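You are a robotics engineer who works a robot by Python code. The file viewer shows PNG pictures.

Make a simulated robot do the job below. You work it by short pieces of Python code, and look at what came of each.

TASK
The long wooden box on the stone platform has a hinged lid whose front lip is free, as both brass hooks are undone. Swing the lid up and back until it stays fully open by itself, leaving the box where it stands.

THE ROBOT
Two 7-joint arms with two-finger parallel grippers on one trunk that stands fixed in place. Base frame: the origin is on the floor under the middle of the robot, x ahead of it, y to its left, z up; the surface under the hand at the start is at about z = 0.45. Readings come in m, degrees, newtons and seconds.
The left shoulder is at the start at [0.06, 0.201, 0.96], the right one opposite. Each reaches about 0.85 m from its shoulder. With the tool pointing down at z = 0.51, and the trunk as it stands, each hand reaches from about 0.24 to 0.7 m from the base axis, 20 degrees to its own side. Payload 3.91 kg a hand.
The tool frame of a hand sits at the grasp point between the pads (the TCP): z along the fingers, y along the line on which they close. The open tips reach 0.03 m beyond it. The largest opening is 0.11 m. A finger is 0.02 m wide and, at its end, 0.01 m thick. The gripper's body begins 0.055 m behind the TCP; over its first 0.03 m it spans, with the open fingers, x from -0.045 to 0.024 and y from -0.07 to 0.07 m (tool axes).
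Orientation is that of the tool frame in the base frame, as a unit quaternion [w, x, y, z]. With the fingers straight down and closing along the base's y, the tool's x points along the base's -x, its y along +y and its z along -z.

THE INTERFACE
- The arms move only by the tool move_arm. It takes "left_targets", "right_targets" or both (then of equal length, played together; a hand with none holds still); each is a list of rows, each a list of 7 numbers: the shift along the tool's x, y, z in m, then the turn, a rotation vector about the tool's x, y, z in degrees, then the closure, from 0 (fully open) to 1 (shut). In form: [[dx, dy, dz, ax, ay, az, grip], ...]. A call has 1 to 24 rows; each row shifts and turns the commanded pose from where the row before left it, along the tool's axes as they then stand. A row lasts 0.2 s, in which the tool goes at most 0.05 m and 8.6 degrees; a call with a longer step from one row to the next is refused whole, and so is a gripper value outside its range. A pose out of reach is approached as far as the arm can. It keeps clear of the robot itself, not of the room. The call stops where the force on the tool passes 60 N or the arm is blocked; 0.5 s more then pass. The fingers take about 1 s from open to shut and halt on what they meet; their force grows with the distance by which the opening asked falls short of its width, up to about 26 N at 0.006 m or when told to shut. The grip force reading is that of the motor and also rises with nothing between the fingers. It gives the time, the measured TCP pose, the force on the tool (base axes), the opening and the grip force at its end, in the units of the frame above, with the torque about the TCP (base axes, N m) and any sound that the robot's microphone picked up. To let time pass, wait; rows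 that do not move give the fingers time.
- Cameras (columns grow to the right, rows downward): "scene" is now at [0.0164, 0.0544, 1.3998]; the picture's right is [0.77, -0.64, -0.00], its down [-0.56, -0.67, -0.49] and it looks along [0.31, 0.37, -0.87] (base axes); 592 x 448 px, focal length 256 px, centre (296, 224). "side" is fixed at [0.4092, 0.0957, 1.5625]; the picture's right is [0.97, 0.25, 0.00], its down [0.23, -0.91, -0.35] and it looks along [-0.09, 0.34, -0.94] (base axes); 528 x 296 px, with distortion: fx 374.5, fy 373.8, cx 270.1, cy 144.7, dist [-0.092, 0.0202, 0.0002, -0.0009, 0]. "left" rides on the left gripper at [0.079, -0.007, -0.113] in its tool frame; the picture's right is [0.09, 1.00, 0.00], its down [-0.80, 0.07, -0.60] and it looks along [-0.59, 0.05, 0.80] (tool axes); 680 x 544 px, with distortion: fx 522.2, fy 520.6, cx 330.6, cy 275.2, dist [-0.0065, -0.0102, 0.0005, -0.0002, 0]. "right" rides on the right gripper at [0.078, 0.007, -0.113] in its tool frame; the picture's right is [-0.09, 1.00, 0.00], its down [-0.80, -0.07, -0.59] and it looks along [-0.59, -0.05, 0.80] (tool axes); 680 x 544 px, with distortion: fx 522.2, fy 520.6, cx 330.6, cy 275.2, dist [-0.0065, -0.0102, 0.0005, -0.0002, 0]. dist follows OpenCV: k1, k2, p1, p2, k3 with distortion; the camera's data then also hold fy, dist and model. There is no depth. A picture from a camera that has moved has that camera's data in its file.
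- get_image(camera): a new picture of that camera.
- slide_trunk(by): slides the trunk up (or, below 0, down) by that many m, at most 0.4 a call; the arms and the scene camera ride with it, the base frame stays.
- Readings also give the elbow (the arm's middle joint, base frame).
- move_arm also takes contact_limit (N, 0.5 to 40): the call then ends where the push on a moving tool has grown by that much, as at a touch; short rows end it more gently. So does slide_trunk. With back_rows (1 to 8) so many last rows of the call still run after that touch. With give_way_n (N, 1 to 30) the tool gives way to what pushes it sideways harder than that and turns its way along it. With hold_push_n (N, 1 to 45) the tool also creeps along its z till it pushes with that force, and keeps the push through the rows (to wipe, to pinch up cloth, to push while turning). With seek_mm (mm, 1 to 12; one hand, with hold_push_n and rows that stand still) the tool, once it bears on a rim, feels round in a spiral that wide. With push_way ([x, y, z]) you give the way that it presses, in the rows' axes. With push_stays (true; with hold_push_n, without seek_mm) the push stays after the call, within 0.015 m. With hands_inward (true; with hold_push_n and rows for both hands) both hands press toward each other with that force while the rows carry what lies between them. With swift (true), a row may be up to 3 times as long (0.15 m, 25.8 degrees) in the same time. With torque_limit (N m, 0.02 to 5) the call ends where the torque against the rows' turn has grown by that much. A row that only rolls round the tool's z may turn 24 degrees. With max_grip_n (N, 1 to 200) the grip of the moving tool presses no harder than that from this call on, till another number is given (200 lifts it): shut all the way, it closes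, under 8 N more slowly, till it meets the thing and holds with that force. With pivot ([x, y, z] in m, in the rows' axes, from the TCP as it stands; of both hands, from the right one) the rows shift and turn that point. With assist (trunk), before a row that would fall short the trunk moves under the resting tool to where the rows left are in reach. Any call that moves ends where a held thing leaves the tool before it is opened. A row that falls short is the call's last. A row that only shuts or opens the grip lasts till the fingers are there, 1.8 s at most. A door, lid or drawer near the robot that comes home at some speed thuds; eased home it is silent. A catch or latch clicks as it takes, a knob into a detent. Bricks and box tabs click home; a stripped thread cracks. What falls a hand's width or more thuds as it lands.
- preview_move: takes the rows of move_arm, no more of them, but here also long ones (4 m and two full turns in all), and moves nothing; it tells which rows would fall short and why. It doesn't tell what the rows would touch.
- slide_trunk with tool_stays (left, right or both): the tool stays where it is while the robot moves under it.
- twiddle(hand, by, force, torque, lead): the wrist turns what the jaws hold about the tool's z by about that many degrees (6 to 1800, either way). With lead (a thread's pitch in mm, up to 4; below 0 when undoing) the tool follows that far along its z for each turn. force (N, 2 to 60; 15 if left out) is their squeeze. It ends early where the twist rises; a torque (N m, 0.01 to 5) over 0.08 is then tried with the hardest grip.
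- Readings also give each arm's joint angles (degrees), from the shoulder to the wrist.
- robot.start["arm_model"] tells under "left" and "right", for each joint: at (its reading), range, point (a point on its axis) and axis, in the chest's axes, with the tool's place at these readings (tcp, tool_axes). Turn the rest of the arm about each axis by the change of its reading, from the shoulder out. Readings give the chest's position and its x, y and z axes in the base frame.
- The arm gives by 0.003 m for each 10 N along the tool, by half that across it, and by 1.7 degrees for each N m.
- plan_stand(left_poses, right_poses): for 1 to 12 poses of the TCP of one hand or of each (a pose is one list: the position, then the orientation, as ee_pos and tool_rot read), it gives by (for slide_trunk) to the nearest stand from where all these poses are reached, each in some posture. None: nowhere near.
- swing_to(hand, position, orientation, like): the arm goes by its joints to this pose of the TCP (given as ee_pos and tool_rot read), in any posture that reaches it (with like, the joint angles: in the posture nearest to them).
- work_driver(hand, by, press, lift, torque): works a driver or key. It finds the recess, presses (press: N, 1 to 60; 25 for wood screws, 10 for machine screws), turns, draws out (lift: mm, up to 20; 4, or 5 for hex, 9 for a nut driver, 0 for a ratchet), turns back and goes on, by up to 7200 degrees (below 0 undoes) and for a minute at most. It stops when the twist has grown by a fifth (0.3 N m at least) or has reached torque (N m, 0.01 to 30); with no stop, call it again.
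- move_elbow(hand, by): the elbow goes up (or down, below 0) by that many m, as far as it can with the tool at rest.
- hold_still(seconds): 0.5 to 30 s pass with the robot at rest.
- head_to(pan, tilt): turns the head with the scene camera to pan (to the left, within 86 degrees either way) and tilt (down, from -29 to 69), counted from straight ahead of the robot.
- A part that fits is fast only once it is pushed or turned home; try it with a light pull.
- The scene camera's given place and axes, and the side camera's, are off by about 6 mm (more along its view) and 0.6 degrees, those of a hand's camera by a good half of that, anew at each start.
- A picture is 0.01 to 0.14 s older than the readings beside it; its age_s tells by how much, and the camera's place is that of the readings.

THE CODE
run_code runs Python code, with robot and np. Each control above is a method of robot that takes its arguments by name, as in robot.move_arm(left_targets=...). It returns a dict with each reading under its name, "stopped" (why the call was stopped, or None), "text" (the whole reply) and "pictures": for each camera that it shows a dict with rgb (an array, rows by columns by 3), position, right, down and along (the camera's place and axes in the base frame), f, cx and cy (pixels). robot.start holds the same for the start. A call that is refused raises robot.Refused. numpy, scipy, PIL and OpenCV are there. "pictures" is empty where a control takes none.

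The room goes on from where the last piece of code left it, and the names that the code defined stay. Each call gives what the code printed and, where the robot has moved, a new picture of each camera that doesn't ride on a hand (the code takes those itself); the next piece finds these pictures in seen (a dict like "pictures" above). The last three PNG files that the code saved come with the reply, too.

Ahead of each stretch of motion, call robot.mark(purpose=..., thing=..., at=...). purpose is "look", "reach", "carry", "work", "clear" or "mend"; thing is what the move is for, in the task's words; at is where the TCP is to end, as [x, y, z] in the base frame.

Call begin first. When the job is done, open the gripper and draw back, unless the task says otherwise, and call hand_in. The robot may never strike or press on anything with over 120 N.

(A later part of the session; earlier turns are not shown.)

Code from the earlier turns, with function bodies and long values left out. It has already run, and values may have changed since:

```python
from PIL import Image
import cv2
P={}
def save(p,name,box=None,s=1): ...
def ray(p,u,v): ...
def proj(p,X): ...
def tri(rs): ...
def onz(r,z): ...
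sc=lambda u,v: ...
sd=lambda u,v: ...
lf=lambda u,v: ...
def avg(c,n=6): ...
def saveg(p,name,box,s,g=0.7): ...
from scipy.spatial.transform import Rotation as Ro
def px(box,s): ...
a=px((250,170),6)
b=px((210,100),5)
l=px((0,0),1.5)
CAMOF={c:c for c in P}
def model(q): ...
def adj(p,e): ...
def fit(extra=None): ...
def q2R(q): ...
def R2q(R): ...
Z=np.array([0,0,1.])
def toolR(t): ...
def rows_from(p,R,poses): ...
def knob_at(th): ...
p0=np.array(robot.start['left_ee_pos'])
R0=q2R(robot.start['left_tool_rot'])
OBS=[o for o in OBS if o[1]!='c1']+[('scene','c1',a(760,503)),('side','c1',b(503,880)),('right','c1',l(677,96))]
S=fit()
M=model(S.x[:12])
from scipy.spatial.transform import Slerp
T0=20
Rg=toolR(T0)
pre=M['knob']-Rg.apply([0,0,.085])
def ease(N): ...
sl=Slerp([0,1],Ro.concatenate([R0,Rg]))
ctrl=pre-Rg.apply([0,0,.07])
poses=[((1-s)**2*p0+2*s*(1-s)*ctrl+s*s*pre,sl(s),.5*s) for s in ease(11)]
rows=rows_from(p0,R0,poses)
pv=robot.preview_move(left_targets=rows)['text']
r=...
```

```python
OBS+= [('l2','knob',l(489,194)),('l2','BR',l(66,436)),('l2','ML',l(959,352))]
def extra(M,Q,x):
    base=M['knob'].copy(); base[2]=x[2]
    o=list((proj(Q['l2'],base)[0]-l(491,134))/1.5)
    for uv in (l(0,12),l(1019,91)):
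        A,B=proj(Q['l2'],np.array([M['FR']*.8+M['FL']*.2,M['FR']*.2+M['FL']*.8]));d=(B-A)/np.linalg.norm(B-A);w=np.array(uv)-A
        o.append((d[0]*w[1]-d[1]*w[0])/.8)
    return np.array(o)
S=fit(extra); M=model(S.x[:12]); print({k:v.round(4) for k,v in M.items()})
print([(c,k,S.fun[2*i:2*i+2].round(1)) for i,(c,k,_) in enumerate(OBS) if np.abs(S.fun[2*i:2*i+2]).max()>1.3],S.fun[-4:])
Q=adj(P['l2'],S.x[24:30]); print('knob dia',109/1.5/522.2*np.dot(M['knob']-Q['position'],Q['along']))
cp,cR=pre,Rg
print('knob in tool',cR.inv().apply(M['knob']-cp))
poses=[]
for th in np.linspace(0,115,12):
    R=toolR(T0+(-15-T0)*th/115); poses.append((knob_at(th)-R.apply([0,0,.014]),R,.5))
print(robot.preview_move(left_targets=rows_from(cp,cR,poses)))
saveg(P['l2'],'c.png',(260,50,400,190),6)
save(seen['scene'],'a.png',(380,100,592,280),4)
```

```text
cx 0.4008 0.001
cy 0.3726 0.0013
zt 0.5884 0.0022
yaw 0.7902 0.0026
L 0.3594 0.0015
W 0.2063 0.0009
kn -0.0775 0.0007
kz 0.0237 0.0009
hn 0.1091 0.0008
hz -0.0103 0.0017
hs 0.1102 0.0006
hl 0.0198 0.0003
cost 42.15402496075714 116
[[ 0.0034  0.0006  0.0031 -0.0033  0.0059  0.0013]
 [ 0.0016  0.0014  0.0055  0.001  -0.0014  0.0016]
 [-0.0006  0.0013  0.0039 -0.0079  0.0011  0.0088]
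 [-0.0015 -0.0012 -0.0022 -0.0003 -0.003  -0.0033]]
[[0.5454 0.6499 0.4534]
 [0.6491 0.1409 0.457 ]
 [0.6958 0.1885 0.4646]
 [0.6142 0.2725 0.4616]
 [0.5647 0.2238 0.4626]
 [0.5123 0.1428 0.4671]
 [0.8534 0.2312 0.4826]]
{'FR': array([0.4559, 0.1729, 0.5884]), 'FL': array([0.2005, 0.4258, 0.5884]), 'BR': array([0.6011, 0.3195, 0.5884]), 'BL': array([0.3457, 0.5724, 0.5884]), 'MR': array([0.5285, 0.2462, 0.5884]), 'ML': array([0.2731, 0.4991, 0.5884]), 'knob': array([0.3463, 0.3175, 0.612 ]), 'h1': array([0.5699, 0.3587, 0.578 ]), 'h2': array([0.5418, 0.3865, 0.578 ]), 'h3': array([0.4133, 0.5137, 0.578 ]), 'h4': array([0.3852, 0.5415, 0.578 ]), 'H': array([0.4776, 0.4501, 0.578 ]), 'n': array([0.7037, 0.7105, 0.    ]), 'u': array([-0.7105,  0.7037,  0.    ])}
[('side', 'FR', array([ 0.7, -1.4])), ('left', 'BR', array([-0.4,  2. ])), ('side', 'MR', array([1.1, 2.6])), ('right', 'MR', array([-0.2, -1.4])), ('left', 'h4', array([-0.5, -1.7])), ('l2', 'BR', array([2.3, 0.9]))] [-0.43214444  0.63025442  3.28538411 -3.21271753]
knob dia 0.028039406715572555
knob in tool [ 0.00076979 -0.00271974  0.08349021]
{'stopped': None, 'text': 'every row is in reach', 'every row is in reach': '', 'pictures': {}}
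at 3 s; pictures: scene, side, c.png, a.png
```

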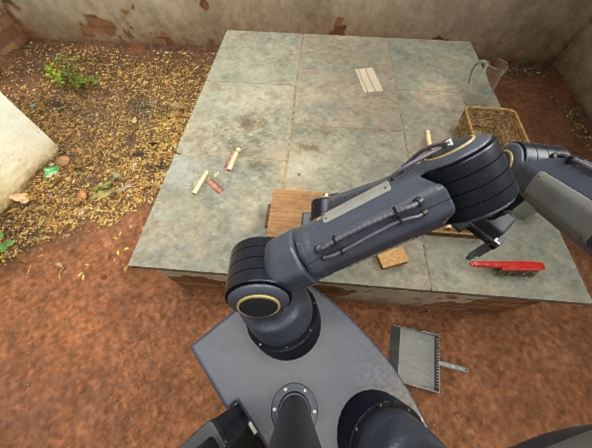

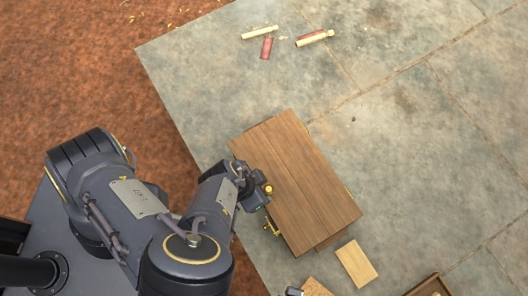

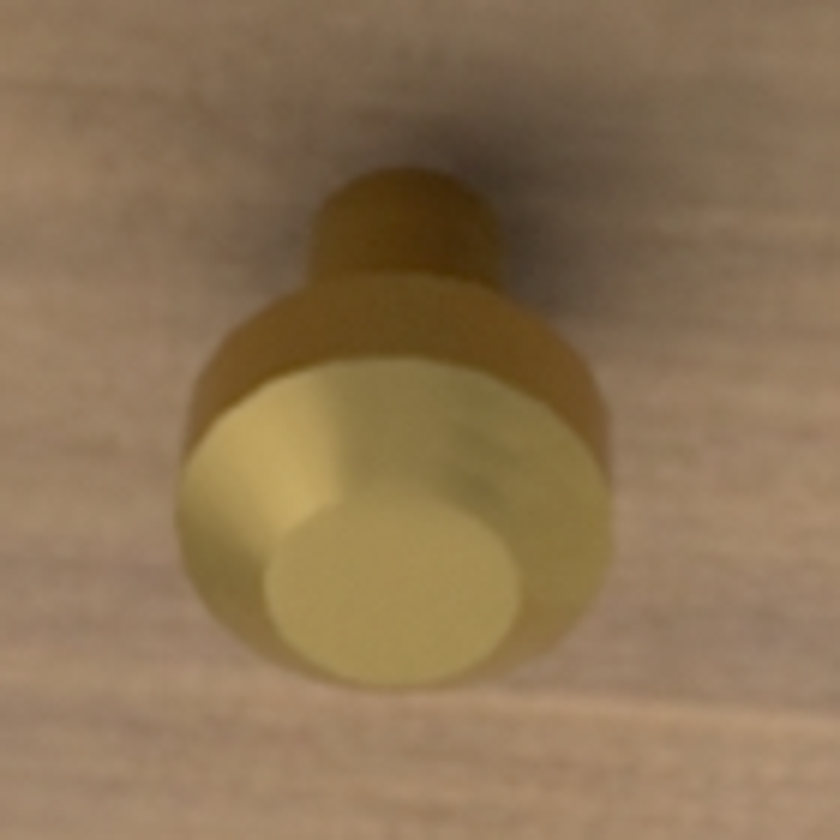

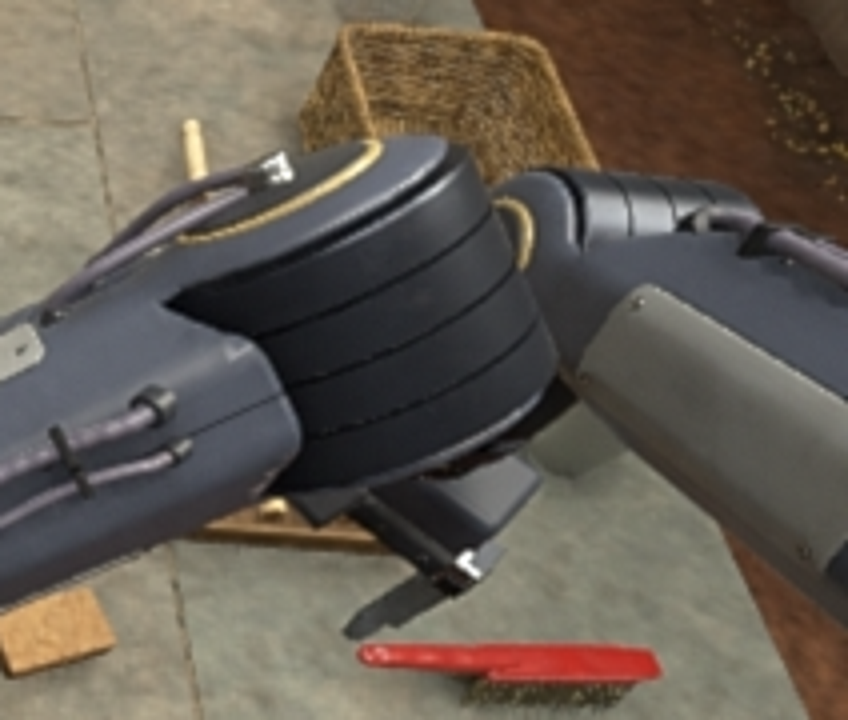

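```python
for d in (.01,.02,.04,.08):
    print(d,robot.preview_move(right_targets=[[d*.94,d*.33,0,0,0,0,0]])['text'])
pr=robot.get_image(camera='right')['pictures']['right'];save(pr,'b.png')
```

```text
0.01 every row is in reach
0.02 every row is in reach
0.04 right hand would fall short: row 1 (row 1: the arm would meet the other arm; short by 0.01 m and 0.0 degrees; the last pose is in reach with the trunk moved by 0.05 m; with assist the robot looks for a place from which the rows are in reach)
0.08 right hand would fall short: row 1 (row 1: the arm would meet the other arm; short by 0.05 m and 0.0 degrees; the last pose is in reach with the trunk moved by 0.1 m; with assist the robot looks for a place from which the rows are in reach)
at 3 s; pictures: scene, side, b.png
```

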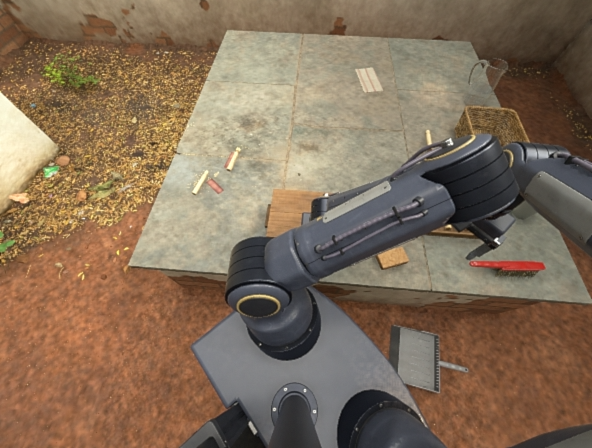

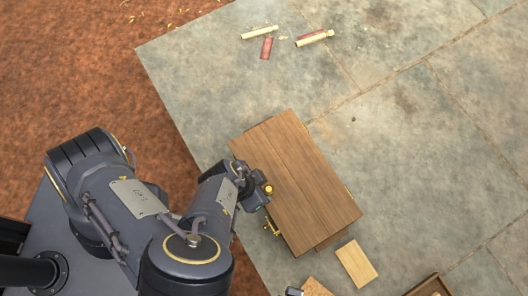

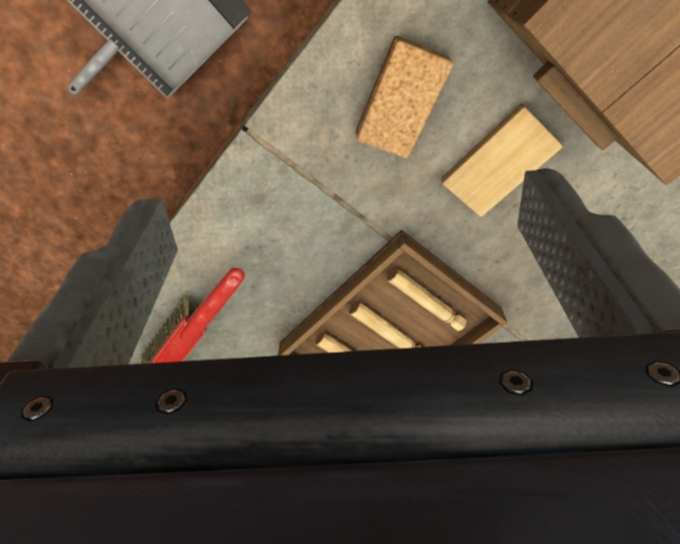

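```python
mp=np.array(r['left_ee_pos']);mR=q2R(r['left_tool_rot'])
pts=np.array([[.01,-.028,.03],[.01,.028,.03],[-.01,-.028,.03],[-.01,.028,.03]])
for Qx in (P['l2'],adj(P['l2'],S.x[24:30])): print(((proj(Qx,mp+mR.apply(pts))+.5)*1.5).round(1))
print(mp-cp,np.degrees((cR.inv()*mR).as_rotvec()))
saveg(P['l2'],'c.png',(170,130,500,330),3,.6)
```

```text
[[358.8 255.5]
 [637.2 277.6]
 [360.3 341.3]
 [619.4 360.4]]
[[355.7 239.5]
 [641.8 260. ]
 [358.3 328.4]
 [623.8 345.8]]
[ 3.23540003e-05 -9.38948946e-04  1.37661714e-04] [0.10978866 0.06531955 0.08537352]
at 3 s; pictures: c.png
```

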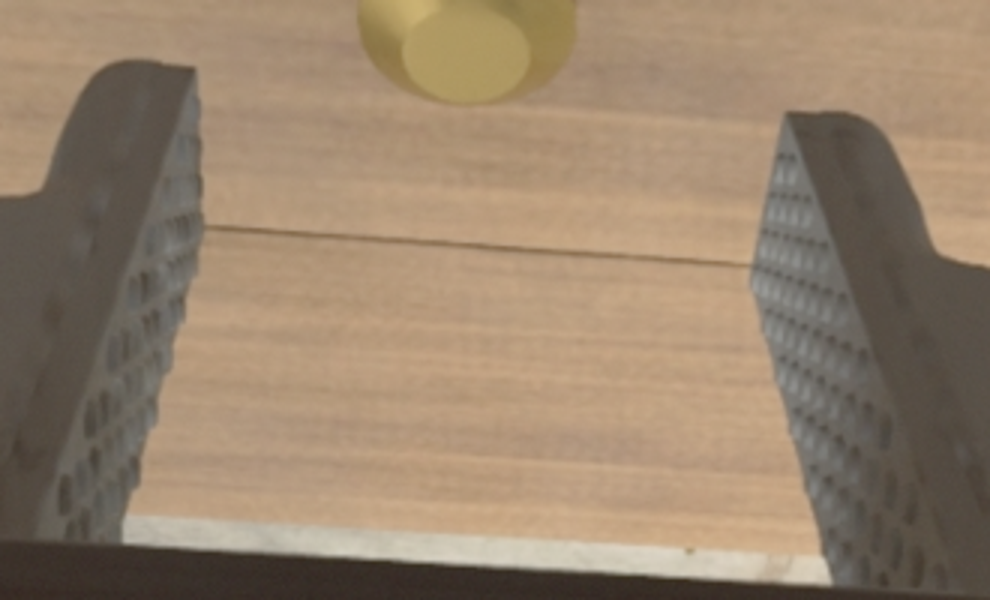

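```python
D=.016
Rg=toolR(T0); gp=M['knob']-Rg.apply([.0008,0,D])
sl=Slerp([0,1],Ro.concatenate([cR,Rg]))
poses=[(cp+(gp-cp)*s,sl(s),.5+.1*s) for s in ease(6)]
rows=rows_from(cp,cR,poses)
pv=robot.preview_move(left_targets=rows)['text'];print(pv)
if pv.startswith('every'):
    robot.mark(purpose='reach',thing='knob on the lid of the wooden box',at=[float(v) for v in gp])
    r=robot.move_arm(left_targets=rows);print(r['text']);cp,cR=gp,Rg
    P['l3']=robot.get_image(camera='left')['pictures']['left'];CAMOF['l3']='left'
    saveg(P['l3'],'c.png',None,1.5)
    print(gp,(proj(adj(P['l3'],S.x[24:30]),M['knob'])+.5)*1.5)
```

```text
every row is in reach
time: 4.9
left_ee_pos: [0.3423, 0.3148, 0.6281]
left_tool_rot: [0.162, -0.378, 0.909, 0.068]
left_wrist_force: [0.6, 0.4, -0.3]
left_moment: [-0.02, 0.01, 0.0]
left_finger_gap: 0.0441
left_finger_force: 0.1
left_joint angles: [-24.8, 77.6, -53.8, 129.8, -29.7, -32.4, 82.4]
left_elbow: [0.3598, 0.0938, 1.0742]
right_ee_pos: [0.4447, 0.0303, 0.9056]
right_tool_rot: [-0.002, -0.002, 1.0, 0.0]
right_wrist_force: [0.5, 0.3, -0.6]
right_moment: [-0.03, -0.02, -0.02]
right_finger_gap: 0.1102
right_finger_force: 0.0
right_joint angles: [-39.3, 41.1, -6.3, 86.8, -13.7, 64.4, 41.3]
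right_elbow: [0.2323, -0.1579, 1.2475]
left joints allow a turn about the tool's z of: [0.0, -280.0]
trunk travel left (down, up): [-0.404, 0.186]
chest position: [0.0024, 0.0006, 0.9586]
chest axes: [[1.0, 0.0, -0.0021], [0.0, 1.0, -0.0005], [0.0021, 0.0005, 1.0]]
head pan, tilt: [50.1, 60.7]
[0.34293368 0.31418155 0.62735262] [[497.04520323 311.72955874]]
at 5 s; pictures: scene, side, c.png
```

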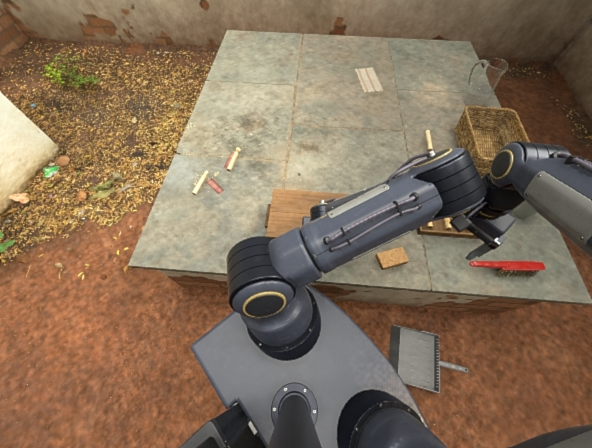

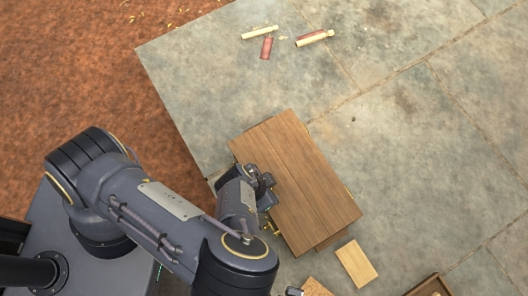

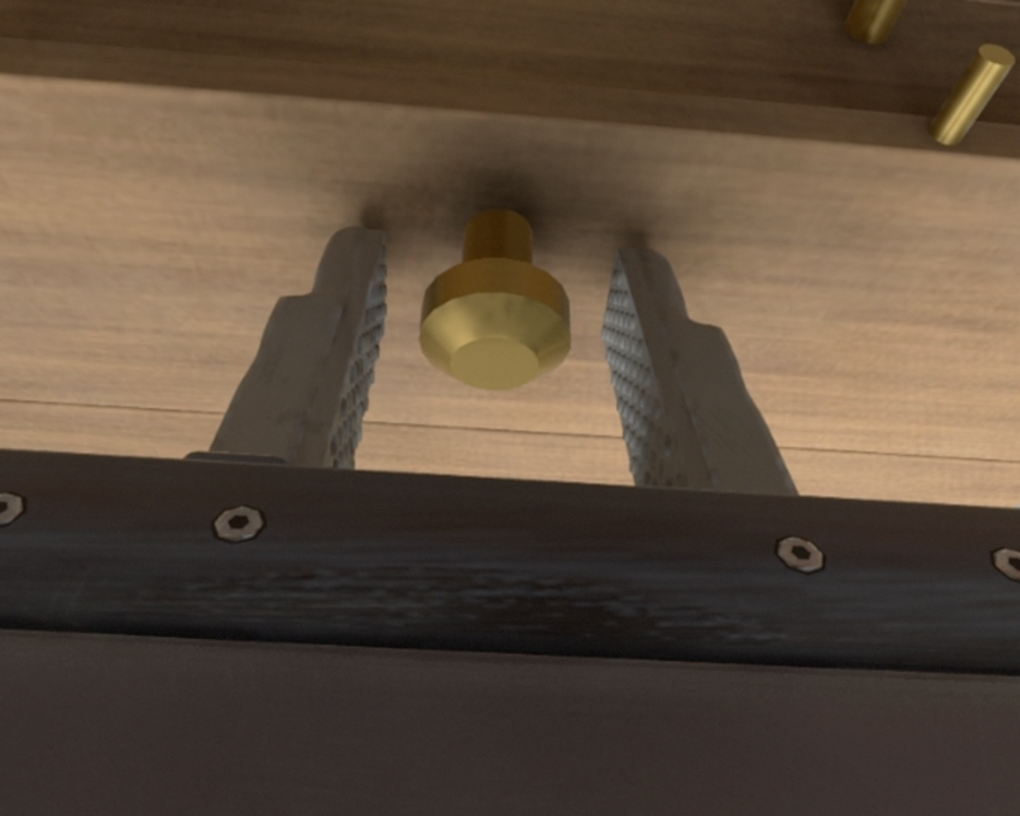

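```python
OBS+= [('l3','knob',l(496,320))]
def linres(Qc,A,B,uv):
    A,B=proj(Qc,np.array([A*.7+B*.3,A*.3+B*.7]));d=(B-A)/np.linalg.norm(B-A);w=np.array(uv)-A
    return (d[0]*w[1]-d[1]*w[0])
def extra2(M,Q,x):
    base=M['knob'].copy(); base[2]=x[2]
    o=list((proj(Q['l2'],base)[0]-l(491,134))/1.5)+list((proj(Q['l3'],base)[0]-l(498,228))/1.5)
    for c,uvs in (('l2',(l(0,12),l(1019,91))),('l3',(l(0,74),l(1019,160)))):
        o+=[linres(Q[c],M['FR'],M['FL'],uv)/1.5 for uv in uvs]
    for c,uvs in (('l2',(l(0,284),)),('l3',(l(0,400),l(1019,461)))):
        o+=[linres(Q[c],M['MR'],M['ML'],uv)/1.5 for uv in uvs]
    return np.array(o)
S=fit(extra2); M=model(S.x[:12]); print({k:v.round(4) for k,v in M.items()})
print([(c,k,S.fun[2*i:2*i+2].round(1)) for i,(c,k,_) in enumerate(OBS) if np.abs(S.fun[2*i:2*i+2]).max()>1.3],S.fun[-11:].round(1))
print('knob in tool',cR.inv().apply(M['knob']-cp))
Q=adj(P['l3'],S.x[24:30]); print('knob dia',150/1.5/522.2*np.dot(M['knob']-Q['position'],Q['along']))
kt=cR.inv().apply(M['knob']-cp); gR=cR
def pose_at(th):
    R=Ro.from_rotvec(M['u']*np.radians(35*min(th,105)/105))*gR
    return knob_at(th)-R.apply(kt),R
print(pose_at(0)[0],pose_at(105)[0],pose_at(105)[1].apply([0,0,1]))
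print(robot.preview_move(left_targets=rows_from(cp,cR,[(*pose_at(t),1) for t in np.arange(5,121,5)]))['text'])
```

```text
cx 0.402 0.0009
cy 0.3711 0.0011
zt 0.5906 0.002
yaw 0.789 0.0026
L 0.3569 0.0013
W 0.2056 0.0009
kn -0.0772 0.0006
kz 0.0239 0.0005
hn 0.1086 0.0008
hz -0.0095 0.0016
hs 0.1095 0.0006
hl 0.0196 0.0003
cost 39.52328498480477 125
[[ 0.0042  0.0004  0.0059 -0.0024  0.0072  0.0025]
 [ 0.0015  0.002   0.0084  0.0005 -0.0002  0.0025]
 [-0.0022  0.0012  0.0049 -0.0117  0.0006  0.0068]
 [-0.0013 -0.0008 -0.0024 -0.0012 -0.0033 -0.0027]]
[[0.5462 0.6466 0.4571]
 [0.6488 0.1405 0.4597]
 [0.6952 0.1878 0.4675]
 [0.6142 0.2716 0.4643]
 [0.5649 0.2233 0.4649]
 [0.5126 0.1426 0.4694]
 [0.8504 0.2295 0.4876]]
{'FR': array([0.4561, 0.1725, 0.5906]), 'FL': array([0.2029, 0.4239, 0.5906]), 'BR': array([0.601 , 0.3184, 0.5906]), 'BL': array([0.3478, 0.5698, 0.5906]), 'MR': array([0.5286, 0.2454, 0.5906]), 'ML': array([0.2753, 0.4969, 0.5906]), 'knob': array([0.3476, 0.3164, 0.6145]), 'h1': array([0.5701, 0.3572, 0.5811]), 'h2': array([0.5422, 0.3849, 0.5811]), 'h3': array([0.4147, 0.5115, 0.5811]), 'h4': array([0.3869, 0.5391, 0.5811]), 'H': array([0.4785, 0.4482, 0.5811]), 'n': array([0.7046, 0.7096, 0.    ]), 'u': array([-0.7096,  0.7046,  0.    ])}
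[('side', 'FR', array([ 0.4, -1.4])), ('side', 'MR', array([1. , 2.5])), ('right', 'MR', array([-0.2, -1.4])), ('left', 'h4', array([-0.1, -1.3])), ('l2', 'knob', array([-1.5,  2.1])), ('l2', 'BR', array([1.3, 0.5]))] [-0.5  0.9  0.4 -1.   3.  -1.9 -0.3  0.  -0.5  0.8  0.3]
knob in tool [-0.00012349 -0.001758    0.01374528]
knob dia 0.027413041818429653
[0.34293368 0.31418155 0.62735262] [0.53625952 0.50888814 0.76515301] [-0.18267086 -0.18335475 -0.96592567]
left hand would fall short: row 24 (row 24: joint 4 at its end (1 is at the shoulder); short by 0.009 m and 0.0 degrees; no clear posture reaches the last pose from here; it does with the tool turned by [29.0, 0.0, -5.0] degrees about the base axes; with assist the robot looks for a place from which the rows are in reach)
at 5 s; pictures: scene, side
```

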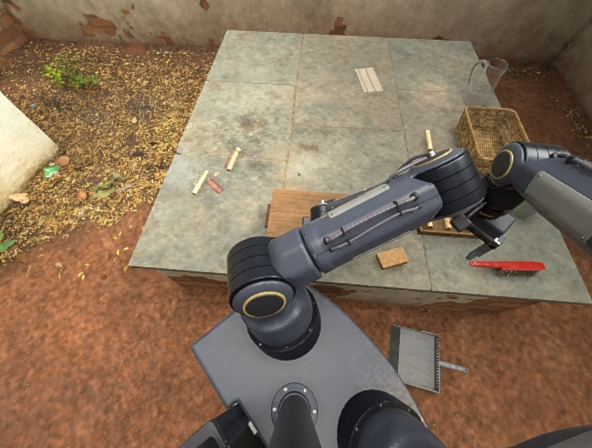

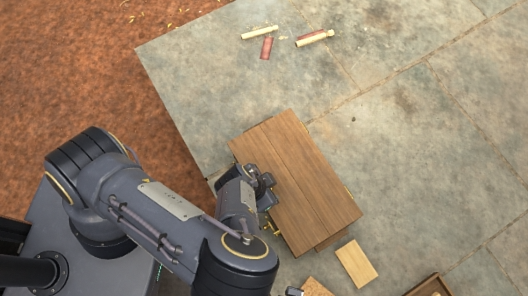

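```python
def frep(r,th):
    F=np.array(r['left_wrist_force']); rad=knob_at(th)-M['H']; rad/=np.linalg.norm(rad); tan=np.cross(M['u'],rad)
    k=np.array(r['left_ee_pos'])+q2R(r['left_tool_rot']).apply(kt)
    print('th',th,'F rad,tan,u',np.round([F@rad,F@tan,F@M['u']],1),'pos err rad,tan,u',np.round([(k-knob_at(th))@v for v in (rad,tan,M['u'])],4))
robot.mark(purpose='reach',thing='knob on the lid of the wooden box',at=[float(v) for v in cp])
r=robot.move_arm(left_targets=[[0,0,0,0,0,0,1]],max_grip_n=20)
print(r['stopped'],r['left_finger_gap'],r['left_finger_force'],r['left_wrist_force'],r['left_ee_pos'])
if .02<r['left_finger_gap']<.032 and np.linalg.norm(r['left_wrist_force'])<8:
    ths=[1.5,5,10,16,22,28,34,40,45]
    rows=rows_from(cp,cR,[(*pose_at(t),1) for t in ths])
    robot.mark(purpose='work',thing='lid of the wooden box',at=[float(v) for v in pose_at(45)[0]])
    r=robot.move_arm(left_targets=rows);print(r['text']);cp,cR=pose_at(45);frep(r,45)
p4=robot.get_image(camera='left')['pictures']['left'];saveg(p4,'c.png',None,1.5)
```

```text
None 0.0278 18.1 [2.8, 0.0, 0.8] [0.3427, 0.3145, 0.628]
time: 8.7
left_ee_pos: [0.3993, 0.3722, 0.7489]
left_tool_rot: [0.041, -0.384, 0.922, 0.018]
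left_wrist_force: [1.6, -0.3, -3.9]
left_moment: [-0.05, -0.08, -0.03]
left_finger_gap: 0.0278
left_finger_force: 18.3
left_joint angles: [24.5, 29.3, -0.2, 112.8, -41.4, 30.8, 54.7]
left_elbow: [0.2145, 0.3692, 1.2136]
right_ee_pos: [0.4444, 0.0302, 0.9051]
right_tool_rot: [-0.002, -0.002, 1.0, -0.001]
right_wrist_force: [0.2, -0.5, -0.3]
right_moment: [-0.01, 0.02, 0.01]
right_finger_gap: 0.1102
right_finger_force: 0.0
right_joint angles: [-39.2, 41.1, -6.3, 87.1, -13.7, 64.2, 41.3]
right_elbow: [0.2315, -0.1553, 1.2457]
left joints allow a turn about the tool's z of: [250.0, -210.0]
trunk travel left (down, up): [-0.404, 0.186]
chest position: [0.0024, 0.0015, 0.9592]
chest axes: [[1.0, 0.0001, -0.0021], [-0.0001, 1.0, -0.0012], [0.0021, 0.0012, 1.0]]
head pan, tilt: [50.1, 60.7]
th 45 F rad,tan,u [-3.7 -1.5 -1.3] pos err rad,tan,u [-0.0003 -0.001   0.0009]
at 9 s; pictures: scene, side, c.png
```

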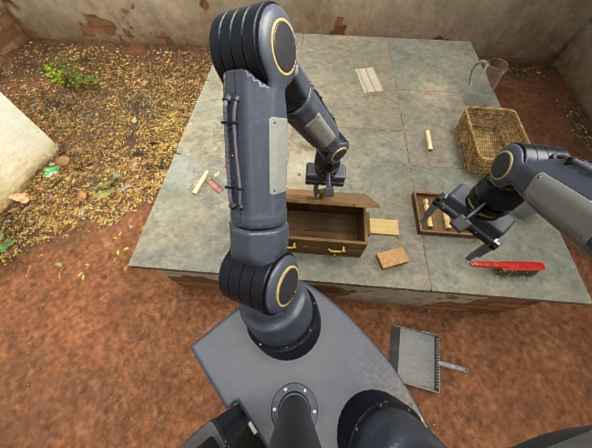

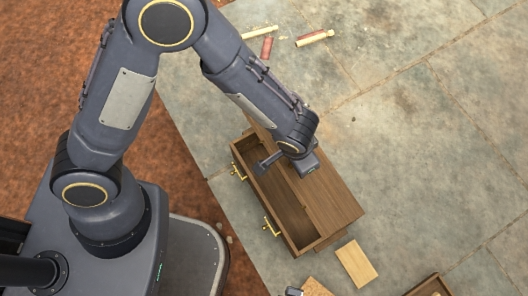

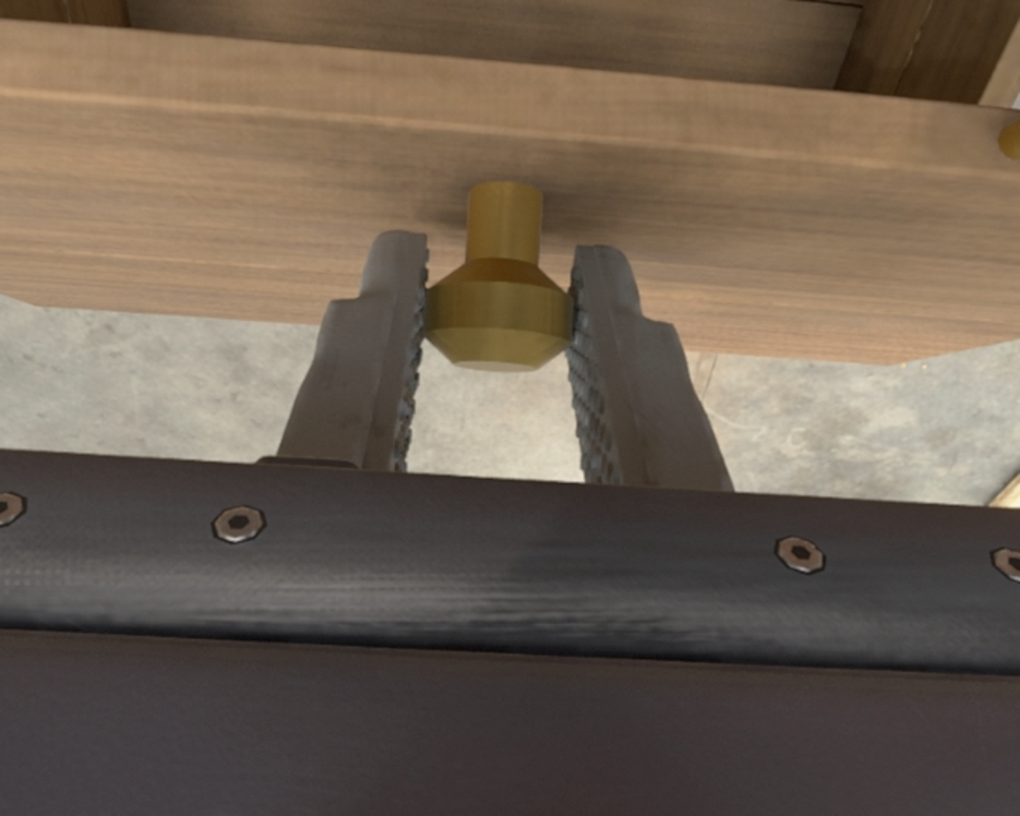

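```python
def pose2(th,dr):
    p,R=pose_at(th); rad=knob_at(th)-M['H']; rad/=np.linalg.norm(rad); return p+dr*rad,R
ths=[48,53,59,65,71,77,82,86,89]
drs=np.linspace(-.0006,-.0016,len(ths))
poses=[(*pose2(t,d),1) for t,d in zip(ths,drs)]
rows=rows_from(cp,cR,poses)
robot.mark(purpose='work',thing='lid of the wooden box',at=[float(v) for v in poses[-1][0]])
r=robot.move_arm(left_targets=rows);print(r['text']);cp,cR=poses[-1][:2];frep(r,89)
p5=robot.get_image(camera='left')['pictures']['left'];saveg(p5,'c.png',None,1.5)
```

```text
time: 11.3
left_ee_pos: [0.4998, 0.4707, 0.779]
left_tool_rot: [-0.078, -0.383, 0.92, -0.034]
left_wrist_force: [-0.4, -1.4, -3.1]
left_moment: [-0.03, 0.04, -0.01]
left_finger_gap: 0.0278
left_finger_force: 17.9
left_joint angles: [35.1, 46.2, 9.2, 65.3, -22.8, 69.9, 25.8]
left_elbow: [0.2606, 0.4144, 1.1339]
right_ee_pos: [0.4446, 0.0303, 0.905]
right_tool_rot: [-0.002, -0.002, 1.0, -0.001]
right_wrist_force: [-0.3, -0.1, -0.4]
right_moment: [0.0, 0.01, 0.01]
right_finger_gap: 0.1102
right_finger_force: 0.0
right_joint angles: [-39.2, 41.1, -6.3, 87.1, -13.7, 64.1, 41.3]
right_elbow: [0.2315, -0.1553, 1.2457]
left joints allow a turn about the tool's z of: [210.0, -180.0]
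trunk travel left (down, up): [-0.404, 0.186]
chest position: [0.0025, 0.0017, 0.9591]
chest axes: [[1.0, 0.0, -0.0022], [0.0, 1.0, -0.0014], [0.0022, 0.0014, 1.0]]
head pan, tilt: [50.1, 60.7]
th 89 F rad,tan,u [-3.3 -0.8 -0.7] pos err rad,tan,u [-0.0021 -0.001  -0.0011]
at 11 s; pictures: scene, side, c.png
```

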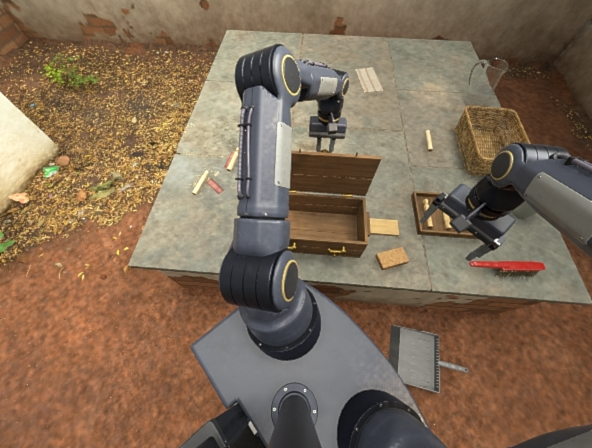

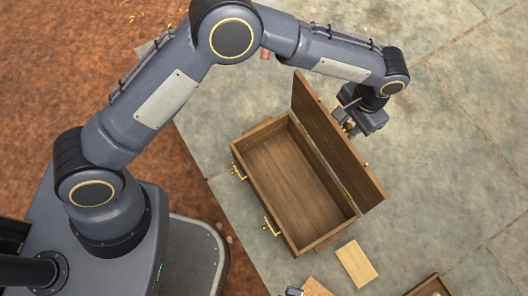

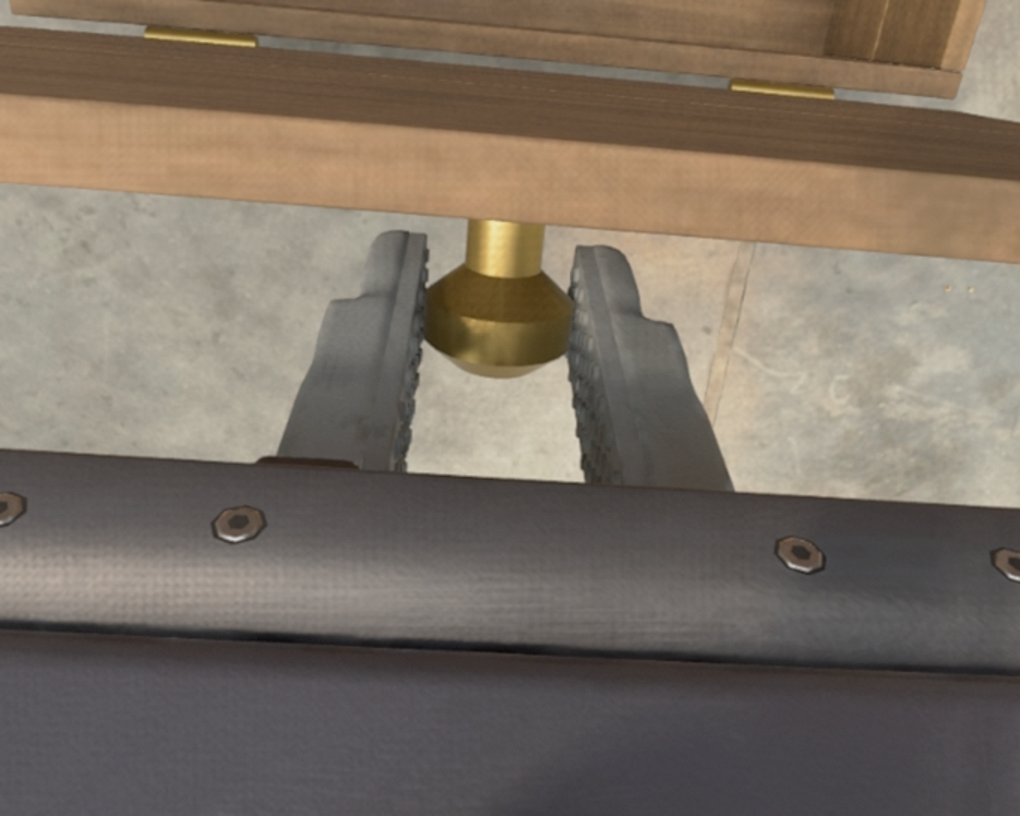

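```python
ths=np.arange(90,114,1.)
drs=np.linspace(-.0019,-.0026,len(ths))
poses=[(*pose2(t,d),1) for t,d in zip(ths,drs)]
rows=rows_from(cp,cR,poses)
pv=robot.preview_move(left_targets=rows)['text'];print(pv)
def th_of(r):
    k=np.array(r['left_ee_pos'])+q2R(r['left_tool_rot']).apply(kt)-M['H'];k0=M['knob']-M['H']
    return np.degrees(np.arctan2(k[2],-k@M['n'])-np.arctan2(k0[2],-k0@M['n']))
if pv.startswith('every'):
    robot.mark(purpose='work',thing='lid of the wooden box',at=[float(v) for v in pose_at(108)[0]])
    r=robot.move_arm(left_targets=rows,contact_limit=2.5);print(r['text']);frep(r,th_of(r))
p6=robot.get_image(camera='left')['pictures']['left'];saveg(p6,'c.png',None,1.5)
```

```text
every row is in reach
time: 12.5
left_ee_pos: [0.5014, 0.4749, 0.7787]
left_tool_rot: [-0.08, -0.383, 0.92, -0.034]
left_wrist_force: [-0.1, 1.0, -2.6]
left_moment: [0.04, -0.05, -0.06]
left_finger_gap: 0.0278
left_finger_force: 18.0
left_joint angles: [35.0, 47.1, 9.1, 63.6, -22.7, 71.0, 25.4]
left_elbow: [0.2621, 0.4118, 1.1295]
right_ee_pos: [0.4445, 0.0302, 0.905]
right_tool_rot: [-0.002, -0.002, 1.0, -0.001]
right_wrist_force: [-0.4, 0.4, -0.9]
right_moment: [0.01, -0.04, 0.04]
right_finger_gap: 0.1102
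right_finger_force: 0.0
right_joint angles: [-39.2, 41.1, -6.3, 87.1, -13.7, 64.1, 41.3]
right_elbow: [0.2315, -0.1553, 1.2457]
left joints allow a turn about the tool's z of: [210.0, -180.0]
trunk travel left (down, up): [-0.404, 0.186]
chest position: [0.0025, 0.0019, 0.9592]
chest axes: [[1.0, 0.0, -0.0022], [0.0, 1.0, -0.0015], [0.0022, 0.0015, 1.0]]
head pan, tilt: [50.1, 60.7]
stopped in row 3 (left hand): the force on the tool changed by as much as was asked; the commanded pose now lies on the row's line, as far along as the tool got
th 89.92194663955986 F rad,tan,u [-2.4  1.1  0.8] pos err rad,tan,u [-0.0018 -0.      0.0008]
at 12 s; pictures: scene, side, c.png
```

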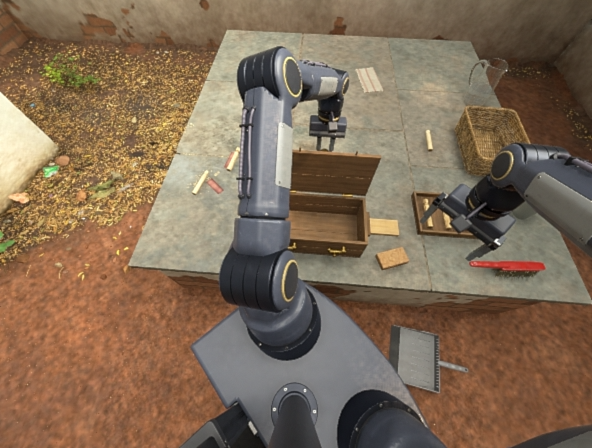

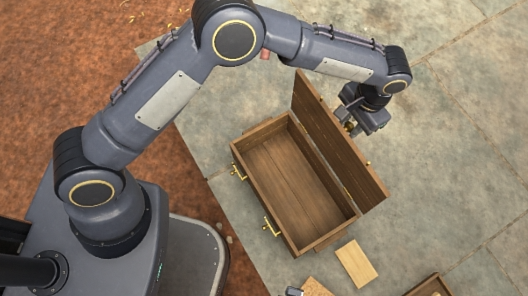

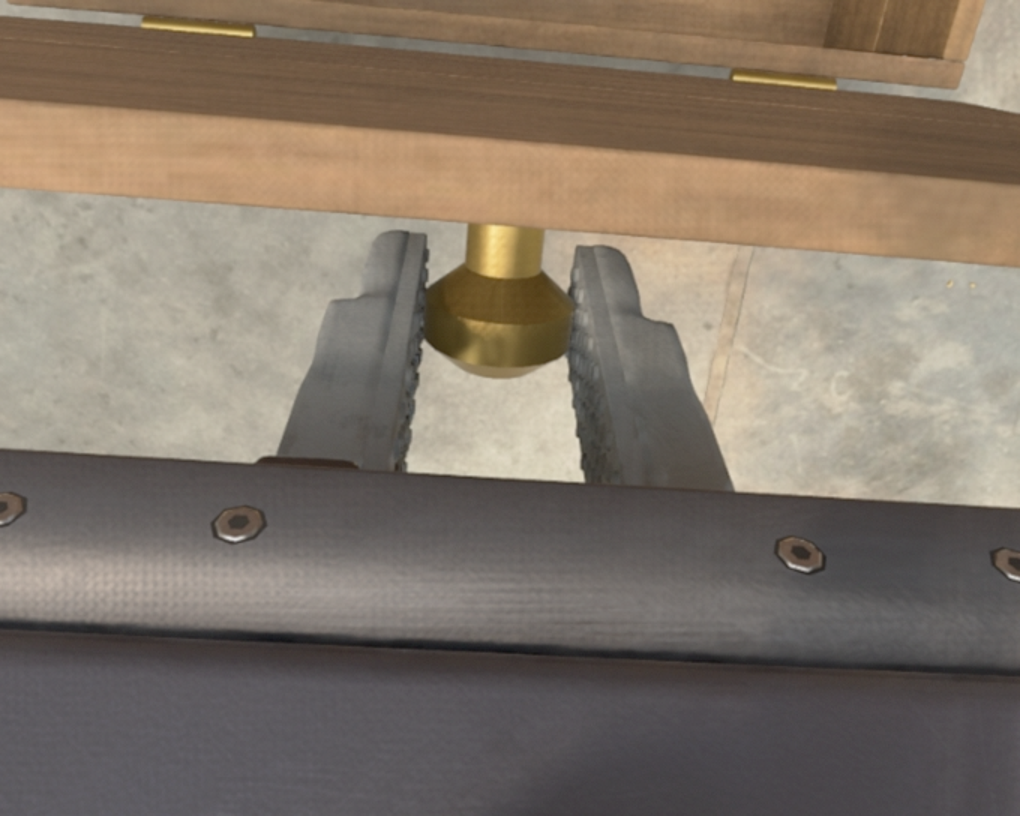

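```python
th=90.1; cp,cR=pose2(th,-.0019)
ths=th+np.arange(1,25)*1.0
drs=np.linspace(-.0021,-.0028,len(ths))
poses=[(*pose2(t,d),1) for t,d in zip(ths,drs)]
rows=rows_from(cp,cR,poses)
pv=robot.preview_move(left_targets=rows)['text'];print(pv)
if pv.startswith('every'):
    robot.mark(purpose='work',thing='lid of the wooden box',at=[float(v) for v in pose_at(108)[0]])
    r=robot.move_arm(left_targets=rows,contact_limit=5);print(r['text']);frep(r,th_of(r))
p6=robot.get_image(camera='left')['pictures']['left'];saveg(p6,'c.png',None,1.5)
```

```text
every row is in reach
time: 17.2
left_ee_pos: [0.5441, 0.5165, 0.7589]
left_tool_rot: [-0.125, -0.381, 0.915, -0.052]
left_wrist_force: [-3.8, -0.7, 0.6]
left_moment: [0.0, 0.02, -0.03]
left_finger_gap: 0.0278
left_finger_force: 18.1
left_joint angles: [34.7, 64.9, 8.8, 29.7, -21.1, 90.5, 17.2]
left_elbow: [0.311, 0.4139, 1.037]
right_ee_pos: [0.4445, 0.0302, 0.9049]
right_tool_rot: [-0.002, -0.002, 1.0, -0.001]
right_wrist_force: [-0.6, -0.1, -0.5]
right_moment: [-0.01, 0.0, 0.03]
right_finger_gap: 0.1102
right_finger_force: 0.1
right_joint angles: [-39.2, 41.1, -6.3, 87.0, -13.7, 64.2, 41.3]
right_elbow: [0.2315, -0.1553, 1.2457]
left joints allow a turn about the tool's z of: [190.0, -160.0]
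trunk travel left (down, up): [-0.405, 0.185]
chest position: [0.0024, 0.0017, 0.9592]
chest axes: [[1.0, 0.0, -0.002], [0.0, 1.0, -0.0013], [0.002, 0.0013, 1.0]]
head pan, tilt: [50.1, 60.7]
stopped in row 21 (left hand): the force on the tool changed by as much as was asked; the commanded pose now lies on the row's line, as far along as the tool got
th 108.78391209689715 F rad,tan,u [-1.  -3.1  2.2] pos err rad,tan,u [-0.0006  0.     -0.0002]
at 17 s; pictures: scene, side, c.png
```

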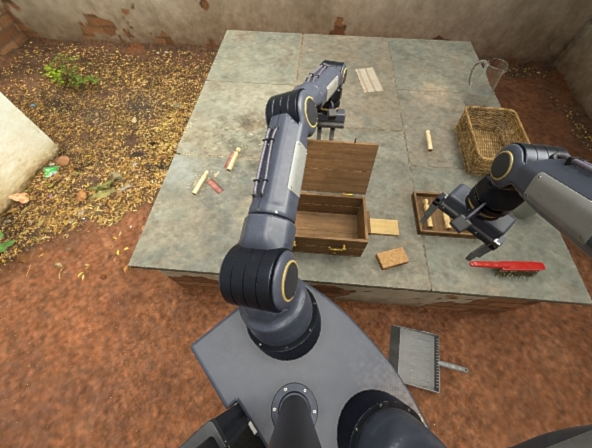

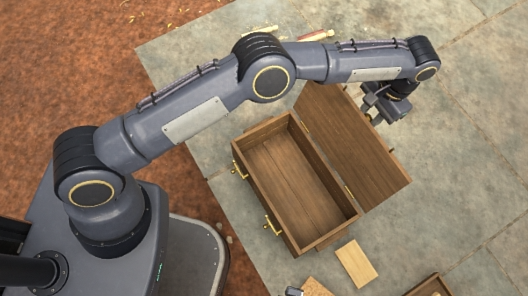

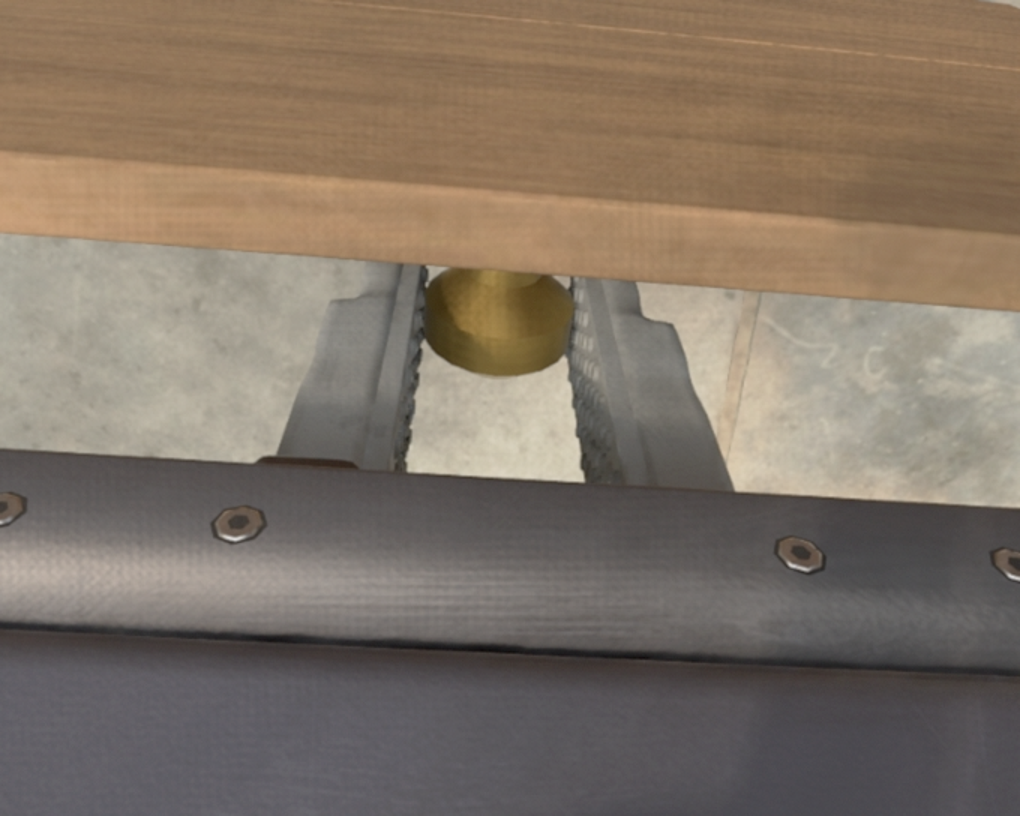

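```python
cp=np.array(r['left_ee_pos']);cR=q2R(r['left_tool_rot'])
back=-cR.apply([0,0,1]);tip0=cp-back*.03
def tp(d,up,dn,rot,g):
    R=Ro.from_rotvec(-M['u']*np.radians(rot))*cR
    return (tip0+back*d+Z*up+M['n']*dn-R.apply([0,0,.03]),R,g)
poses=[(cp,cR,.5),tp(.006,0,0,0,.45),tp(.02,0,0,.5,.38),tp(.04,0,0,2,.3),tp(.062,0,0,4.5,.2),tp(.07,.018,0,8,.1),tp(.07,.042,-.006,11,0),tp(.07,.06,-.014,13.5,0),tp(.07,.07,-.02,15,0)]
rows=rows_from(cp,cR,poses); rows[0]=[0,0,0,0,0,0,.5]
pv=robot.preview_move(left_targets=rows)['text'];print(pv)
if pv.startswith('every'):
    robot.mark(purpose='clear',thing='lid of the wooden box',at=[float(v) for v in poses[-1][0]])
    r=robot.move_arm(left_targets=rows);print(r['text'])
p7=robot.get_image(camera='left')['pictures']['left'];saveg(p7,'c.png',None,1.2)
s7=robot.get_image(camera='side')['pictures']['side']
box=(215,65,425,290)
ims=[]
Qs=adj(s7,S.x[18:24])
for p in (P['side'],s7):
    im=np.array(Image.fromarray(np.array(p['rgb']).astype(np.uint8)).crop(box).resize((840,900),Image.BICUBIC));ims.append(im)
for k in ('FR','FL'):
    X=M['H']+Ro.from_rotvec(M['u']*np.radians(108)).apply(M[k]-M['H']);uv=(proj(Qs,X)[0]+.5-box[:2])*4
    cv2.circle(ims[1],tuple(int(v) for v in uv),5,(255,0,0),1)
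Image.fromarray(np.hstack(ims)).save('b.png')
```

```text
every row is in reach
time: 19.8
left_ee_pos: [0.5355, 0.5083, 0.8966]
left_tool_rot: [-0.003, -0.385, 0.923, 0.0]
left_wrist_force: [-0.4, 0.2, -0.2]
left_moment: [-0.03, -0.01, 0.0]
left_finger_gap: 0.1095
left_finger_force: 0.2
left_joint angles: [30.0, 40.8, 7.1, 52.4, -23.2, 79.2, 23.2]
left_elbow: [0.2518, 0.394, 1.1618]
right_ee_pos: [0.4444, 0.0302, 0.9051]
right_tool_rot: [-0.002, -0.002, 1.0, -0.001]
right_wrist_force: [0.7, 0.3, 0.4]
right_moment: [0.0, -0.04, 0.01]
right_finger_gap: 0.1102
right_finger_force: 0.0
right_joint angles: [-39.2, 41.1, -6.3, 87.0, -13.7, 64.2, 41.3]
right_elbow: [0.2315, -0.1553, 1.2457]
left joints allow a turn about the tool's z of: [210.0, -160.0]
trunk travel left (down, up): [-0.405, 0.185]
chest position: [0.0023, 0.0016, 0.9592]
chest axes: [[1.0, 0.0, -0.0019], [0.0, 1.0, -0.0012], [0.0019, 0.0012, 1.0]]
head pan, tilt: [50.1, 60.7]
at 20 s; pictures: scene, side, c.png, b.png
```

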